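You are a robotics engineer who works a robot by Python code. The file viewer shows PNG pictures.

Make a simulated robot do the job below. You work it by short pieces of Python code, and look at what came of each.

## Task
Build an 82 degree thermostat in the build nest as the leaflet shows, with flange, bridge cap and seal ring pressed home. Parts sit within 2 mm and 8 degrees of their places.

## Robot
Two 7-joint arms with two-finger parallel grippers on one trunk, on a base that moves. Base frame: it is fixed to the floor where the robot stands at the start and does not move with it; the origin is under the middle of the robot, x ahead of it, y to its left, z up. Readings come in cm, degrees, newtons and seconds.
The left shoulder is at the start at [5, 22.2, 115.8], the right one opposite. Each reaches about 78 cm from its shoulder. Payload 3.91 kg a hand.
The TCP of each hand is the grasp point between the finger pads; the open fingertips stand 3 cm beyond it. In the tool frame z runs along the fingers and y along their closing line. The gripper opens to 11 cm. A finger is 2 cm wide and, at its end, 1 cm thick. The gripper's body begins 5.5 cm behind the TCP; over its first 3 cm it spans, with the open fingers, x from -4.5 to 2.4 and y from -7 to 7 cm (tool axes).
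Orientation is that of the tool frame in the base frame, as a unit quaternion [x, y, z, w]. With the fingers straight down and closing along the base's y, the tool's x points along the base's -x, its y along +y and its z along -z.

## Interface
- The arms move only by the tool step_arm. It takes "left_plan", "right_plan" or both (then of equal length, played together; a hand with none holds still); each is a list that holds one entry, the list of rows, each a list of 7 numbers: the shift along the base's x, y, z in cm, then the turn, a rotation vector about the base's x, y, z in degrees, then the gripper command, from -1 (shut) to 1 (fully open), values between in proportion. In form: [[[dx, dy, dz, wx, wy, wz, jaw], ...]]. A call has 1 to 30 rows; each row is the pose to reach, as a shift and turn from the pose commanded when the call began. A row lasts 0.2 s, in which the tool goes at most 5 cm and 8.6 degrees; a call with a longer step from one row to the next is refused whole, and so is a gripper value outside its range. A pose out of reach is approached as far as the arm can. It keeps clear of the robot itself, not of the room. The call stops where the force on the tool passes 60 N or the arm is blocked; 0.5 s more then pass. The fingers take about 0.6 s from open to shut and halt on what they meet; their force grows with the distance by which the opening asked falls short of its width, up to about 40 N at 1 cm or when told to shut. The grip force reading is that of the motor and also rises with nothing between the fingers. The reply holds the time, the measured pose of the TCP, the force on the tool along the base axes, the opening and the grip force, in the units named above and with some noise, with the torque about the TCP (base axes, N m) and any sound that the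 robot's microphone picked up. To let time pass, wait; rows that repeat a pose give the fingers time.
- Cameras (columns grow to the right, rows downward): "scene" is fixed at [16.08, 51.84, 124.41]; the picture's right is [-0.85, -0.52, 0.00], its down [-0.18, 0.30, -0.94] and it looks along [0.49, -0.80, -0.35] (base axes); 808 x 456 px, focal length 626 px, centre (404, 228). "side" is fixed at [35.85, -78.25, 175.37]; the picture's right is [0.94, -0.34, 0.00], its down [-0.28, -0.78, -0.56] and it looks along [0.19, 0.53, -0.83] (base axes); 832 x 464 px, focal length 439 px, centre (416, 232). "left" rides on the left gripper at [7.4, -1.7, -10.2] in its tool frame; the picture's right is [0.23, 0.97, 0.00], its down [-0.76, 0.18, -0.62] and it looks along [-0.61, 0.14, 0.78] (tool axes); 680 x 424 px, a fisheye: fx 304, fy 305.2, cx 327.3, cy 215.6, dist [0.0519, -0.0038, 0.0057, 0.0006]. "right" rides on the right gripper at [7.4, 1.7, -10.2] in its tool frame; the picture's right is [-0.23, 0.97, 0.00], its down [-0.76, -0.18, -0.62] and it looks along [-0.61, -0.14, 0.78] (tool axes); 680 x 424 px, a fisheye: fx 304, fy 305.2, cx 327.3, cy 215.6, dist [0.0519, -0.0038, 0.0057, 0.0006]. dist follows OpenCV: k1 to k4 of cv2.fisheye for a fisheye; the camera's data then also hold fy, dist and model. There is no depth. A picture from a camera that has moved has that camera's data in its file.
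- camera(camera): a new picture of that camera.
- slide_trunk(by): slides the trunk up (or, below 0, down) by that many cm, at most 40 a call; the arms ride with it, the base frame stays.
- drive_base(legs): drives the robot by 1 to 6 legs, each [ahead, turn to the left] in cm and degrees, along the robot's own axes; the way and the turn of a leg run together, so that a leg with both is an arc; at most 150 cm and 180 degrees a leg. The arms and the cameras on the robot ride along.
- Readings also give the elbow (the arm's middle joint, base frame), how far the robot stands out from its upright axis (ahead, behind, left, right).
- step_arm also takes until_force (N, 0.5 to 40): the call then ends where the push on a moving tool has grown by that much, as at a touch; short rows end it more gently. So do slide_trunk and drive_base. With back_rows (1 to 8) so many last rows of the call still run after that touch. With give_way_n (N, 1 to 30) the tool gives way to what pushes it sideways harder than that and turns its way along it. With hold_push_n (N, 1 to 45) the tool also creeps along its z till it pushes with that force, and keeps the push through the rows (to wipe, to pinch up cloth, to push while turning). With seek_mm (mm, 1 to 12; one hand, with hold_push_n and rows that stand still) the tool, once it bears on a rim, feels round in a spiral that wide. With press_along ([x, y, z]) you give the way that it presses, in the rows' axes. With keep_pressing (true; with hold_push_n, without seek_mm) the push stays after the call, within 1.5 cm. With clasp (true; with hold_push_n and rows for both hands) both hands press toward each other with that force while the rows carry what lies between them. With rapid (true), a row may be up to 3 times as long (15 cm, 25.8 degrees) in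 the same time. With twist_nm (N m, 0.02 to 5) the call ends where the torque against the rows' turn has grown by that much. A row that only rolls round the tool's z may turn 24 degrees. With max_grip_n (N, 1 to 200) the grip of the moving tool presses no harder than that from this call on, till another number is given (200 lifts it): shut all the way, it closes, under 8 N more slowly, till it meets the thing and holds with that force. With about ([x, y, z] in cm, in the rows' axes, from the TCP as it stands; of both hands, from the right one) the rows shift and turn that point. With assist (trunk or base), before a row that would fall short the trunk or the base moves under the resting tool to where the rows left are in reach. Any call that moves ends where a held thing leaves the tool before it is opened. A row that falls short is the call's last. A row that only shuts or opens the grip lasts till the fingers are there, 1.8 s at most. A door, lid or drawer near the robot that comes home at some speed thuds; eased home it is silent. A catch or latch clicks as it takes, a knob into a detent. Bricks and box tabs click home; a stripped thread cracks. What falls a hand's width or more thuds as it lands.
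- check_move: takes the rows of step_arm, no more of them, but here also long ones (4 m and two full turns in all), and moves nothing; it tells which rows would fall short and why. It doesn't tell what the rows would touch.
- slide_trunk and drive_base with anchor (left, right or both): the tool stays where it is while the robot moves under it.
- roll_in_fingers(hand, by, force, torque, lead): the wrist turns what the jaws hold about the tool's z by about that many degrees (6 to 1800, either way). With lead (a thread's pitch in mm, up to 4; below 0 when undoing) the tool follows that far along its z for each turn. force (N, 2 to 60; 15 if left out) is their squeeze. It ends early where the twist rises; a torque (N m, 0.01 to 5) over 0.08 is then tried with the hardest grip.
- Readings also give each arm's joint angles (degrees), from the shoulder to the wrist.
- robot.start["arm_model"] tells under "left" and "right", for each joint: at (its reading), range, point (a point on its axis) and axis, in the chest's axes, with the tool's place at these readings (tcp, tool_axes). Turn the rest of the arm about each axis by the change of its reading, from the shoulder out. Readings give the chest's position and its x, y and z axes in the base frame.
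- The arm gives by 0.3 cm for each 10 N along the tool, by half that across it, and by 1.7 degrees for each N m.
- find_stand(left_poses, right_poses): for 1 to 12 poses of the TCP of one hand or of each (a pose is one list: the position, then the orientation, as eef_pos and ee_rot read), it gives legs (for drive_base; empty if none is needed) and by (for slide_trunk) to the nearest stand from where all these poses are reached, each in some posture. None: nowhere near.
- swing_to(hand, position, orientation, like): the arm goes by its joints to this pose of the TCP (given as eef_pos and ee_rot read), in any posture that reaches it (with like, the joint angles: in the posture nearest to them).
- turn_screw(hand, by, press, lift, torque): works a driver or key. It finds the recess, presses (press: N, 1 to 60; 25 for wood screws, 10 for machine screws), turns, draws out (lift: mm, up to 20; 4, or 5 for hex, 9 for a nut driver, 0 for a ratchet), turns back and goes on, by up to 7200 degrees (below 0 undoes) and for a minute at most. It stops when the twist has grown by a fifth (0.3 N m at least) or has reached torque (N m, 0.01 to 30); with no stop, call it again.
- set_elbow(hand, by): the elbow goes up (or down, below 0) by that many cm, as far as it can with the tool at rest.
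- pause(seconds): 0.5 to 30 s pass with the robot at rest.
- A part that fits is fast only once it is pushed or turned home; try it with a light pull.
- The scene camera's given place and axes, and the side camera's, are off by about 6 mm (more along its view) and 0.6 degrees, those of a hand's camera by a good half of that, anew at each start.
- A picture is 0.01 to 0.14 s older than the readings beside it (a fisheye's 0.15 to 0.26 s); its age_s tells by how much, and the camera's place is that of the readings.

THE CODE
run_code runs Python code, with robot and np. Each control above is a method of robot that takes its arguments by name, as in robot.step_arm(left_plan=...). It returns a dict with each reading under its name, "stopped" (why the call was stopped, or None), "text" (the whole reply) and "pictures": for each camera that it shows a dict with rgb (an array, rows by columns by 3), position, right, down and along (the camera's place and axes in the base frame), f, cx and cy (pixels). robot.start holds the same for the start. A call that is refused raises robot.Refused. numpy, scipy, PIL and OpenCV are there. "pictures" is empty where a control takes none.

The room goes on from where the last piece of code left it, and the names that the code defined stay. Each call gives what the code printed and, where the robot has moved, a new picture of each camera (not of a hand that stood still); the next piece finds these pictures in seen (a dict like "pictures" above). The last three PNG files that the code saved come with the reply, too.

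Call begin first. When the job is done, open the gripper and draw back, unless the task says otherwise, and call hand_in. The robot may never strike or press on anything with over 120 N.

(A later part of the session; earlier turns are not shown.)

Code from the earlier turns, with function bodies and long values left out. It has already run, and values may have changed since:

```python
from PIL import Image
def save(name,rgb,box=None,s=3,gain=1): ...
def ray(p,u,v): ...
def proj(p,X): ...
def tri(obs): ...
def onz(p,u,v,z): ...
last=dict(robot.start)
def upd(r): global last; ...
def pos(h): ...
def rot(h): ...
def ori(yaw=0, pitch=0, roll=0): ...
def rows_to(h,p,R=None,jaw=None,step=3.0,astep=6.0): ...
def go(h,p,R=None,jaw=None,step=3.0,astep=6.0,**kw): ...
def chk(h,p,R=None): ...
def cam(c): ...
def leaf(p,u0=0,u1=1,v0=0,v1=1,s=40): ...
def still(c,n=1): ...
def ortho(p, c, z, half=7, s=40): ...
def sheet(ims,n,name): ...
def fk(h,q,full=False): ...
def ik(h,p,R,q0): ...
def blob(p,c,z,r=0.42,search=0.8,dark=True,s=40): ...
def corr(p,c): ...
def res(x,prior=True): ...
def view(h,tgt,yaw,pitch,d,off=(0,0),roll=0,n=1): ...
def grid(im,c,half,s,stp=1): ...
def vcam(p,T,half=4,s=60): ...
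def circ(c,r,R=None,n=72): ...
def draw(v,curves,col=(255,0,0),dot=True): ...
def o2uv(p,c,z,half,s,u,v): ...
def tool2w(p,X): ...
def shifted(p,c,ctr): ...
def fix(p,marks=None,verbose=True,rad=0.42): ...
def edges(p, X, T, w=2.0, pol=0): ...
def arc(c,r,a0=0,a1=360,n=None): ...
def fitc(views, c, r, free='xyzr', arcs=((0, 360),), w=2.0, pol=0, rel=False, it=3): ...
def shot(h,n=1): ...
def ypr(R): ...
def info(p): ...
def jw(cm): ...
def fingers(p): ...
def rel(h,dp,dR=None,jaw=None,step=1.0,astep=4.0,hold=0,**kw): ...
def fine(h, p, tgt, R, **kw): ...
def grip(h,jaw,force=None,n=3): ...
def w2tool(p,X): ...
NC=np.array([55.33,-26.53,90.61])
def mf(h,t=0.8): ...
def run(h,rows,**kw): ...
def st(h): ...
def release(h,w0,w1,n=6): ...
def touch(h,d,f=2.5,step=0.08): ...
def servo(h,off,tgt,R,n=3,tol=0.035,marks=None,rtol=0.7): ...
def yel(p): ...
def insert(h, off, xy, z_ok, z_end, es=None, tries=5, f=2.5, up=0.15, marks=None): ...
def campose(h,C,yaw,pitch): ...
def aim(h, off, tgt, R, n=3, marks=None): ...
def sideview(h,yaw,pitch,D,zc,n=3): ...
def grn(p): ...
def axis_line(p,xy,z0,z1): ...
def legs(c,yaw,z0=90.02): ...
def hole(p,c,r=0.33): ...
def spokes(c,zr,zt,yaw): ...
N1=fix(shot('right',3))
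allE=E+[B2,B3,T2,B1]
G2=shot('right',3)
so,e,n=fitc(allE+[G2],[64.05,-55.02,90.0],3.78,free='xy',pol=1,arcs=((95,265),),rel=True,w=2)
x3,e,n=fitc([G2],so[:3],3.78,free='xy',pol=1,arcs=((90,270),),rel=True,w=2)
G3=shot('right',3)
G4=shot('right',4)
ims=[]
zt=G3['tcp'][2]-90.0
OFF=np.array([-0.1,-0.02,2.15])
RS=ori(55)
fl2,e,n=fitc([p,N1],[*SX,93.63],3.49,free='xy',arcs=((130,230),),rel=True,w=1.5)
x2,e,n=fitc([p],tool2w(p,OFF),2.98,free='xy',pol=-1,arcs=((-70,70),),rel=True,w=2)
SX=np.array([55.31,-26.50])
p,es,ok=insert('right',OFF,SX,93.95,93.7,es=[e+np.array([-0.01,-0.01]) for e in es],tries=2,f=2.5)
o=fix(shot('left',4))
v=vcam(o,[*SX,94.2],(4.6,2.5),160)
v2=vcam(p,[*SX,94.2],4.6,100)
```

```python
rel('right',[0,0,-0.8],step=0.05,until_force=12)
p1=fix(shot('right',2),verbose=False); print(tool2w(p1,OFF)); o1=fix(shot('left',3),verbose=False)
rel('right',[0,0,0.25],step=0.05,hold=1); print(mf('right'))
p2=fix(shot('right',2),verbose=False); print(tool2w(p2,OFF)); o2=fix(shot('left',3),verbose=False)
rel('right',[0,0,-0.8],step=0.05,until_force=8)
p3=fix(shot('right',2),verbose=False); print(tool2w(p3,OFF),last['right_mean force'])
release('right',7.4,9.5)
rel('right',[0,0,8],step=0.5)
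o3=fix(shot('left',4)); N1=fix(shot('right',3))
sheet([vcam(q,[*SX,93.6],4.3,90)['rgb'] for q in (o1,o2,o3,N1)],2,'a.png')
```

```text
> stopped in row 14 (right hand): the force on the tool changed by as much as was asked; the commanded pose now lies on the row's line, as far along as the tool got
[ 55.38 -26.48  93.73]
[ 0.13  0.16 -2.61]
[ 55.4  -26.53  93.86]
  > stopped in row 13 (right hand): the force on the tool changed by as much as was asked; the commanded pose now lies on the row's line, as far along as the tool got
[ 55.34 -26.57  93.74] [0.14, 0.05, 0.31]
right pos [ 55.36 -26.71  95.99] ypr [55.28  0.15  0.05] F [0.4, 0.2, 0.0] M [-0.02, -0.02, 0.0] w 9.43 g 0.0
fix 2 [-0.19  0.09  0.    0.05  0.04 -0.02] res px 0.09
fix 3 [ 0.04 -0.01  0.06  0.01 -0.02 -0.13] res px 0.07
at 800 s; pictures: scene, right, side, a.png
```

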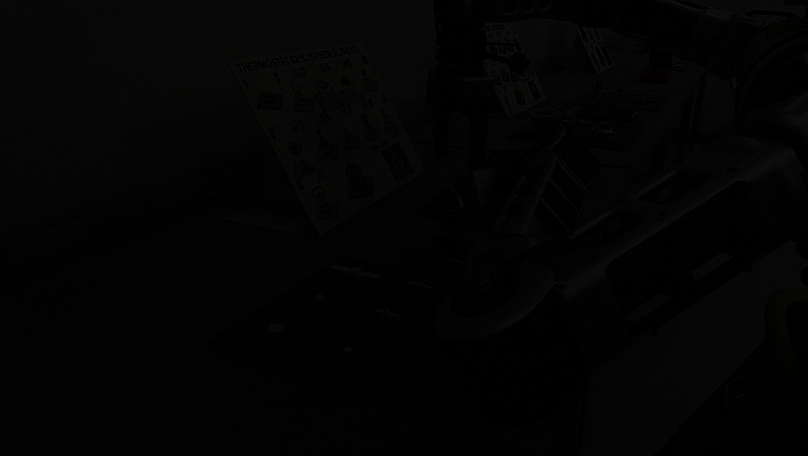

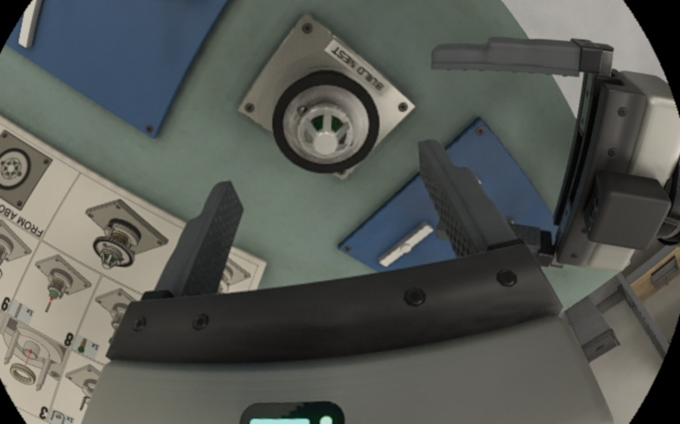

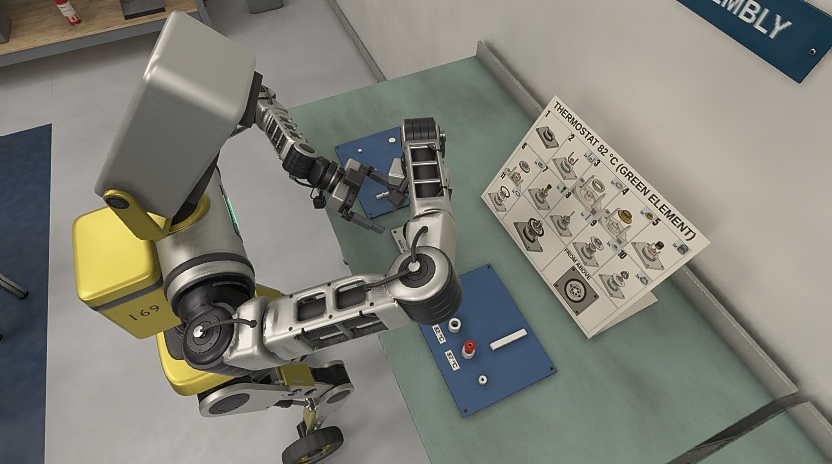

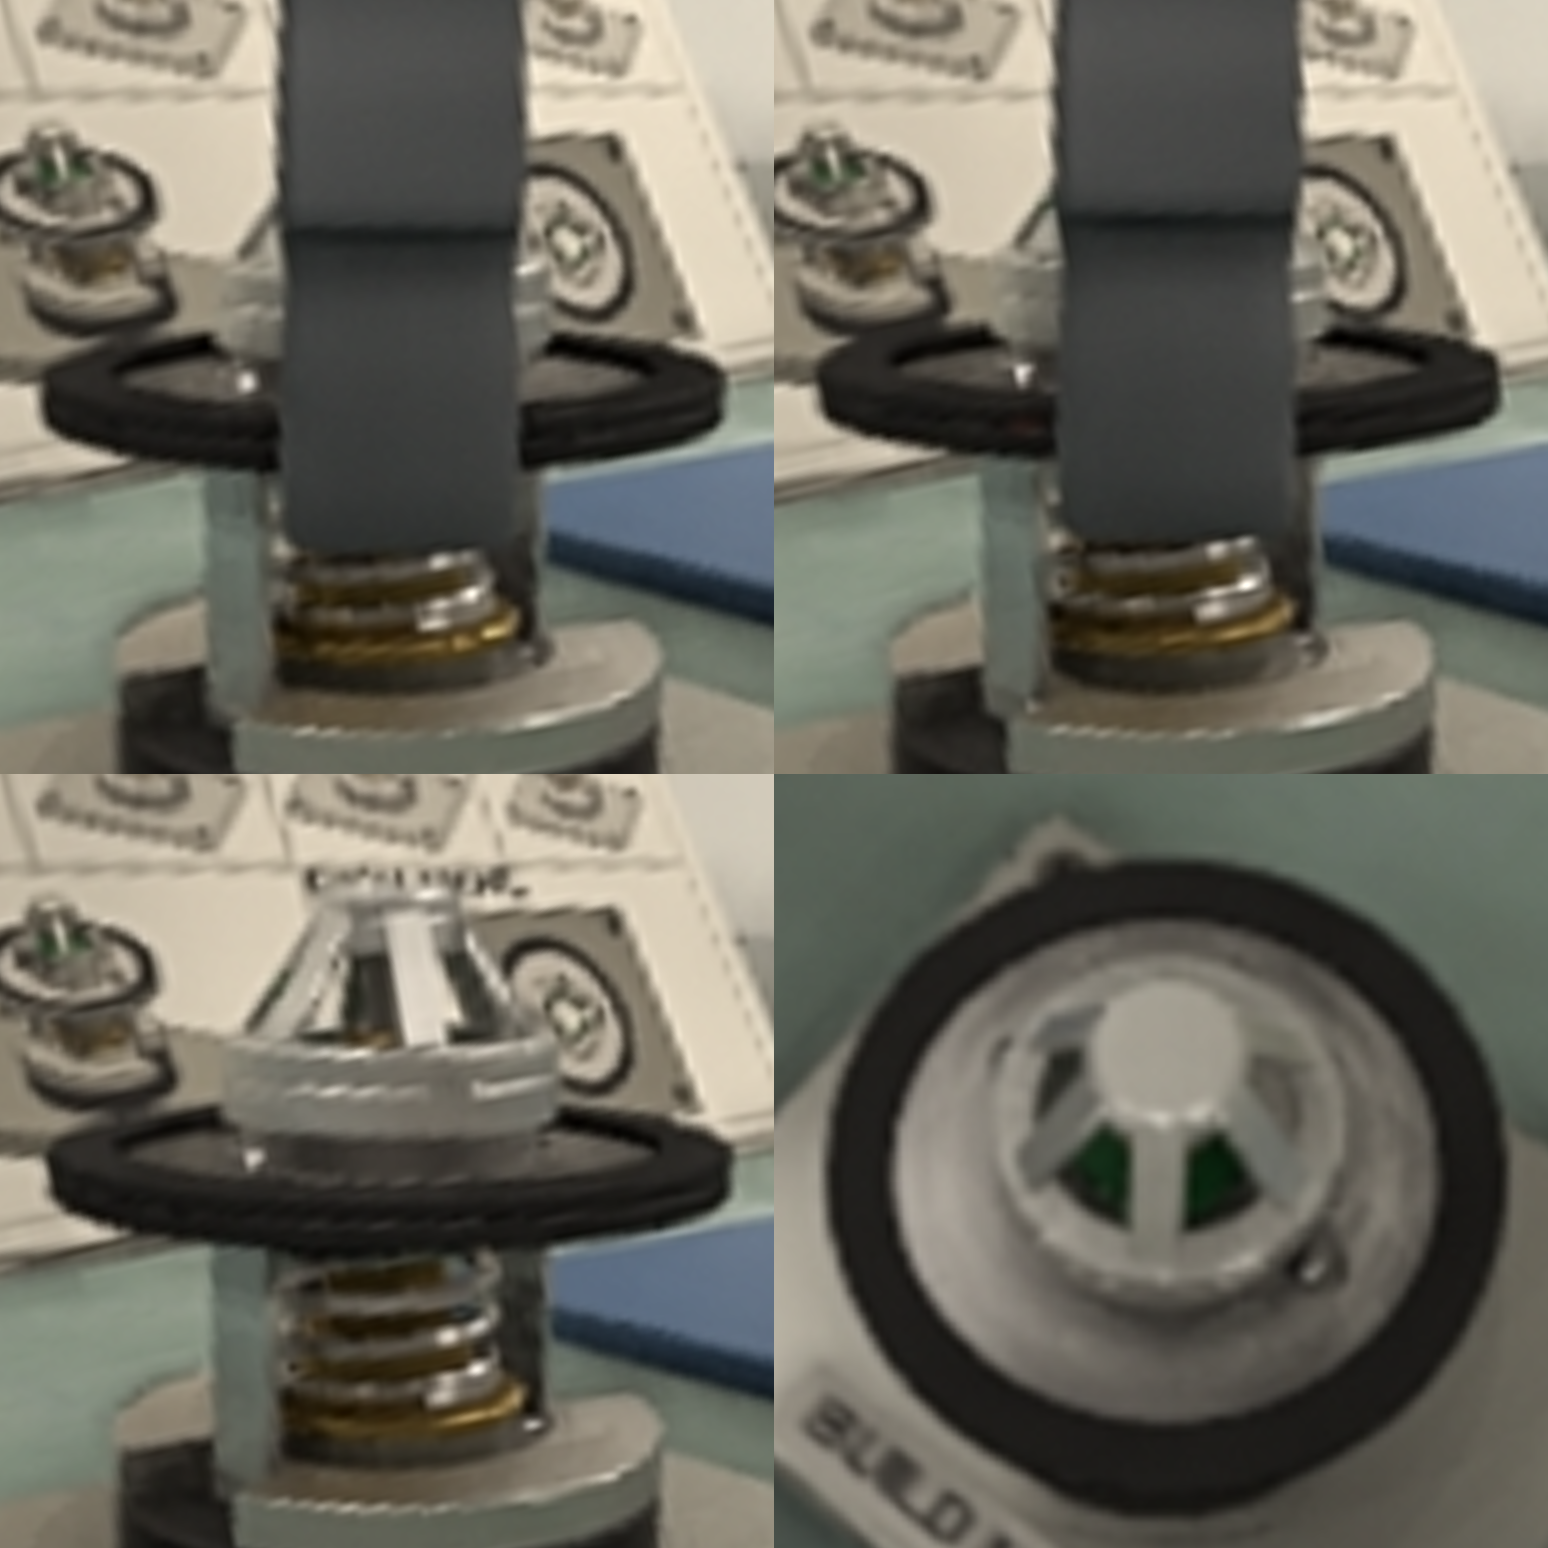

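```python
rel('right',[0,0,4],step=1)
go('right',(52,-55,112),ori(10),step=1.5,astep=3,jaw=1)
rel('left',[0,0,10],step=0.6)
go('left',(58,-25,108),ori(3.8,0),step=1.0,astep=3)
go('left',(61.5,-24.5,105),ori(3.8,-8),step=1.0,astep=3); Z1=fix(shot('left',4))
go('left',(*SX,105),ori(60),step=1.0,astep=3); Z2=fix(shot('left',4))
x,e,n=fitc([Z1,Z2,N1],[*SX,93.85],3.75,free='xy',pol=1,arcs=((100,260),),rel=True); print('seal',x,e,'offset from nest',x[:2]-NC[:2])
x2,e,n=fitc([Z1,Z2,N1],[*SX,93.85],2.98,free='xy',pol=-1,arcs=((-80,80),),rel=True); print('seal inner',x2,e)
v=vcam(Z1,[*SX,94],4.6,100); raw=v['rgb'].copy()
draw(v,spokes(x[:2],94.85,96.45,93.8),dot=False); draw(v,legs(x[:2],3.8),(0,255,255),dot=False)
sheet([raw,v['rgb']],2,'a.png')
go('left',(50,-4,112),ori(7),step=1.5,astep=3,jaw=1)
st('left'); st('right')
```

```text
fix 2 [-0.03 -0.02  0.04 -0.01  0.02 -0.04] res px 0.06
fix 3 [-0.02  0.06 -0.01  0.03  0.01 -0.  ] res px 0.05
seal [ 55.32 -26.57  93.85   3.75] 0.13 offset from nest [-0.01 -0.04]
seal inner [ 55.32 -26.57  93.85   2.98] 0.14
left pos [ 50.06  -3.85 111.99] ypr [7.   0.12 0.11] F [-0.7, -0.6, 0.4] M [0.01, 0.04, -0.01] w 10.98 g 0.1
right pos [ 52.08 -55.03 112.03] ypr [9.98 0.04 0.46] F [0.0, -0.9, 0.0] M [0.01, -0.01, 0.01] w 10.99 g 0.0
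at 826 s; pictures: scene, right, left, side, a.png
```

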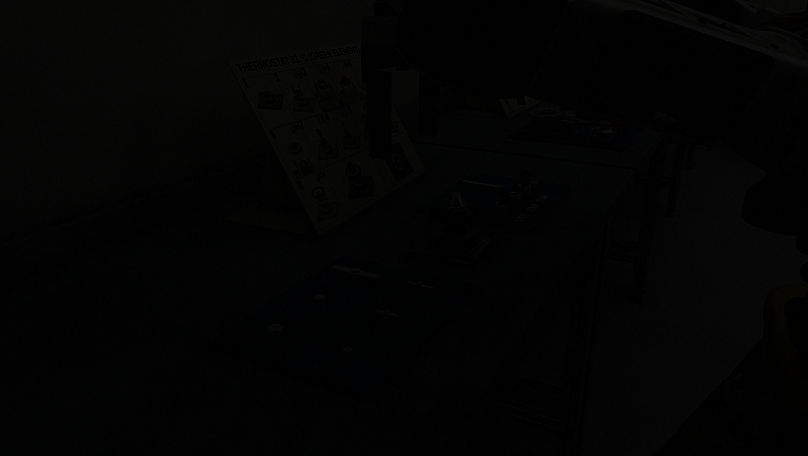

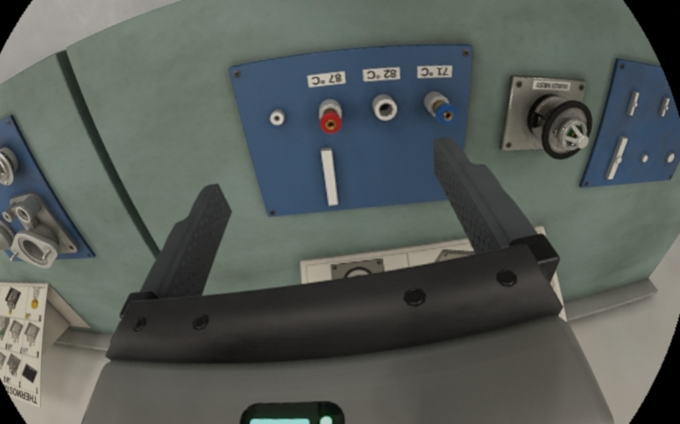

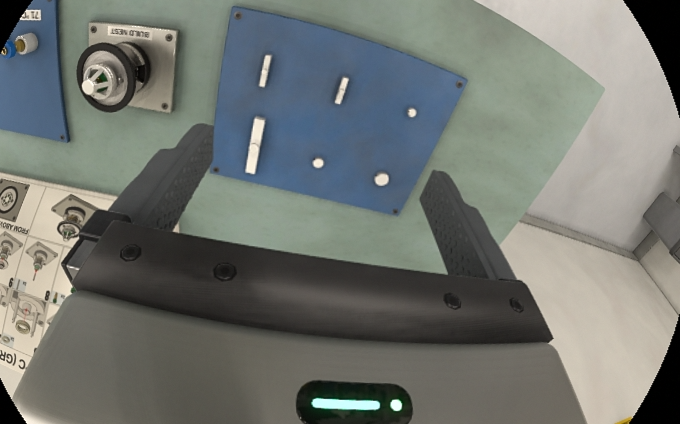

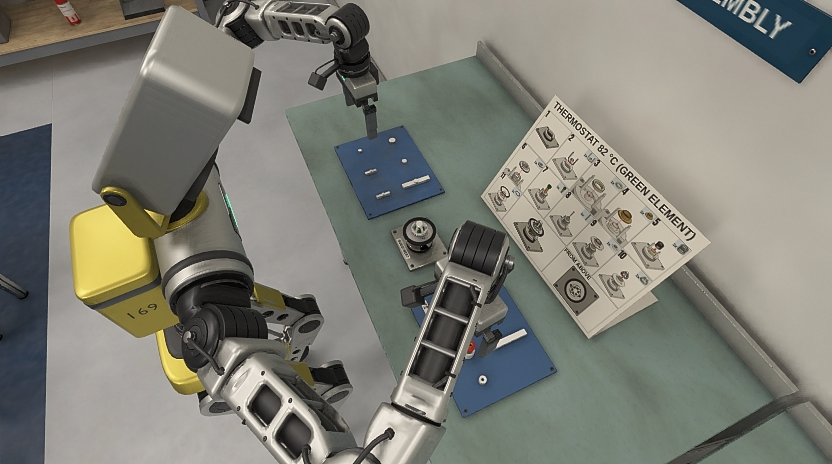

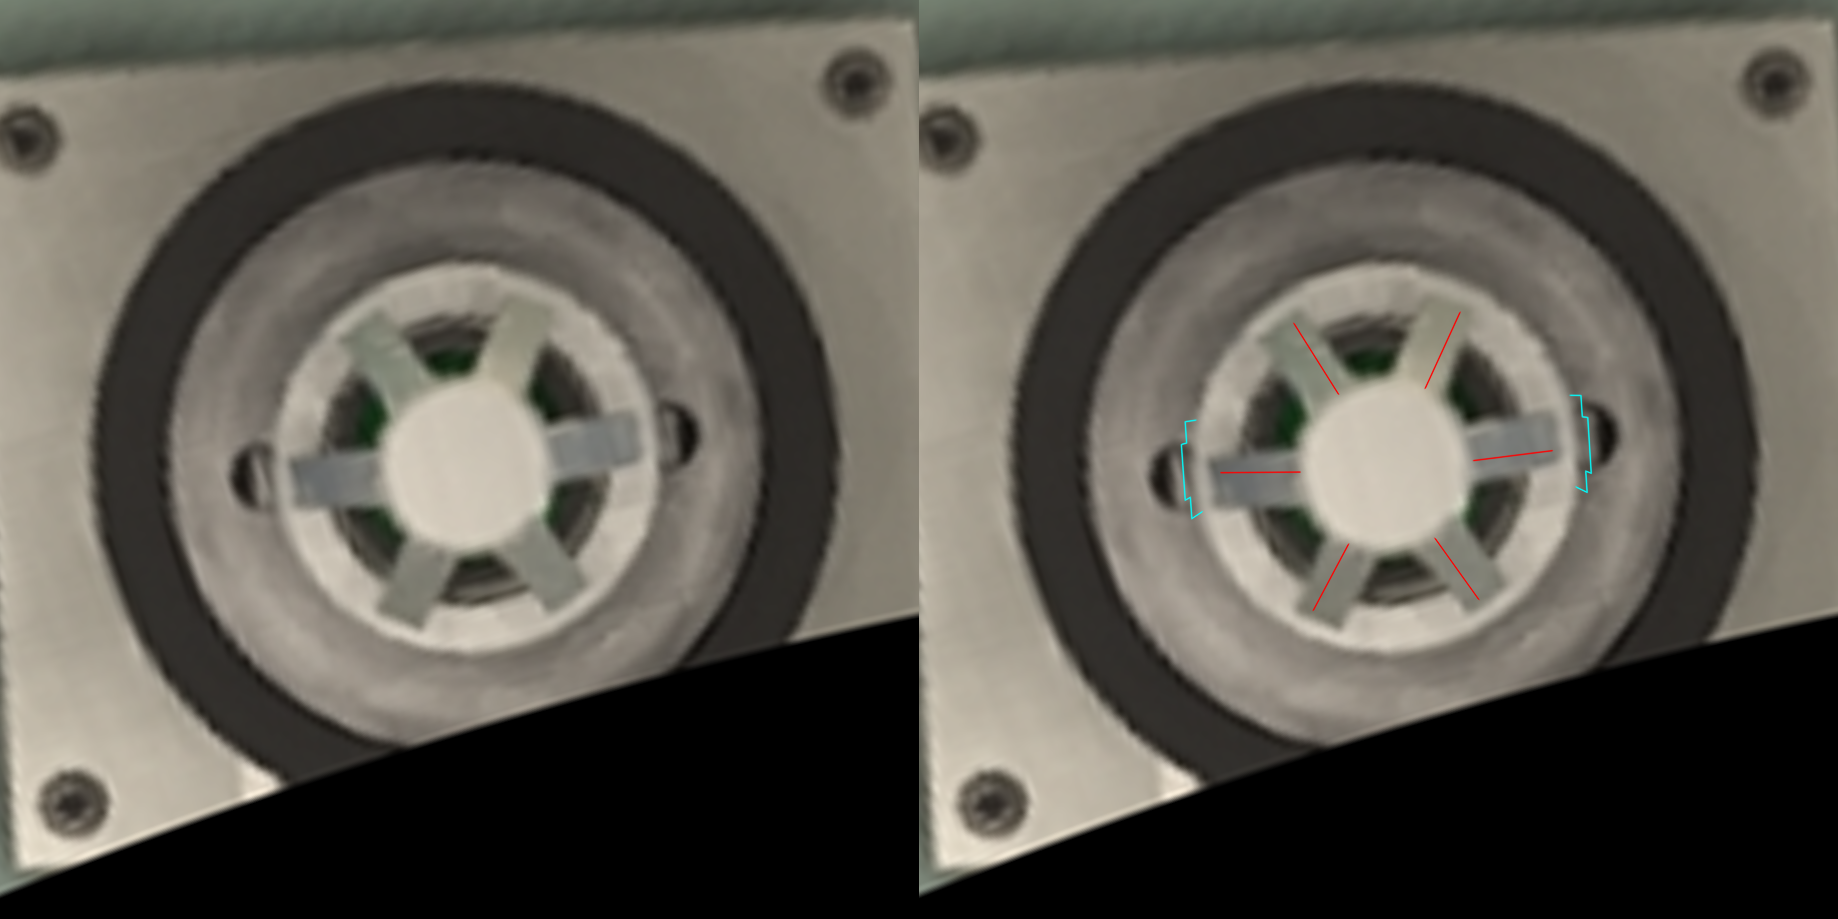

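Request:
hand_in()

```text
Handed in.
```

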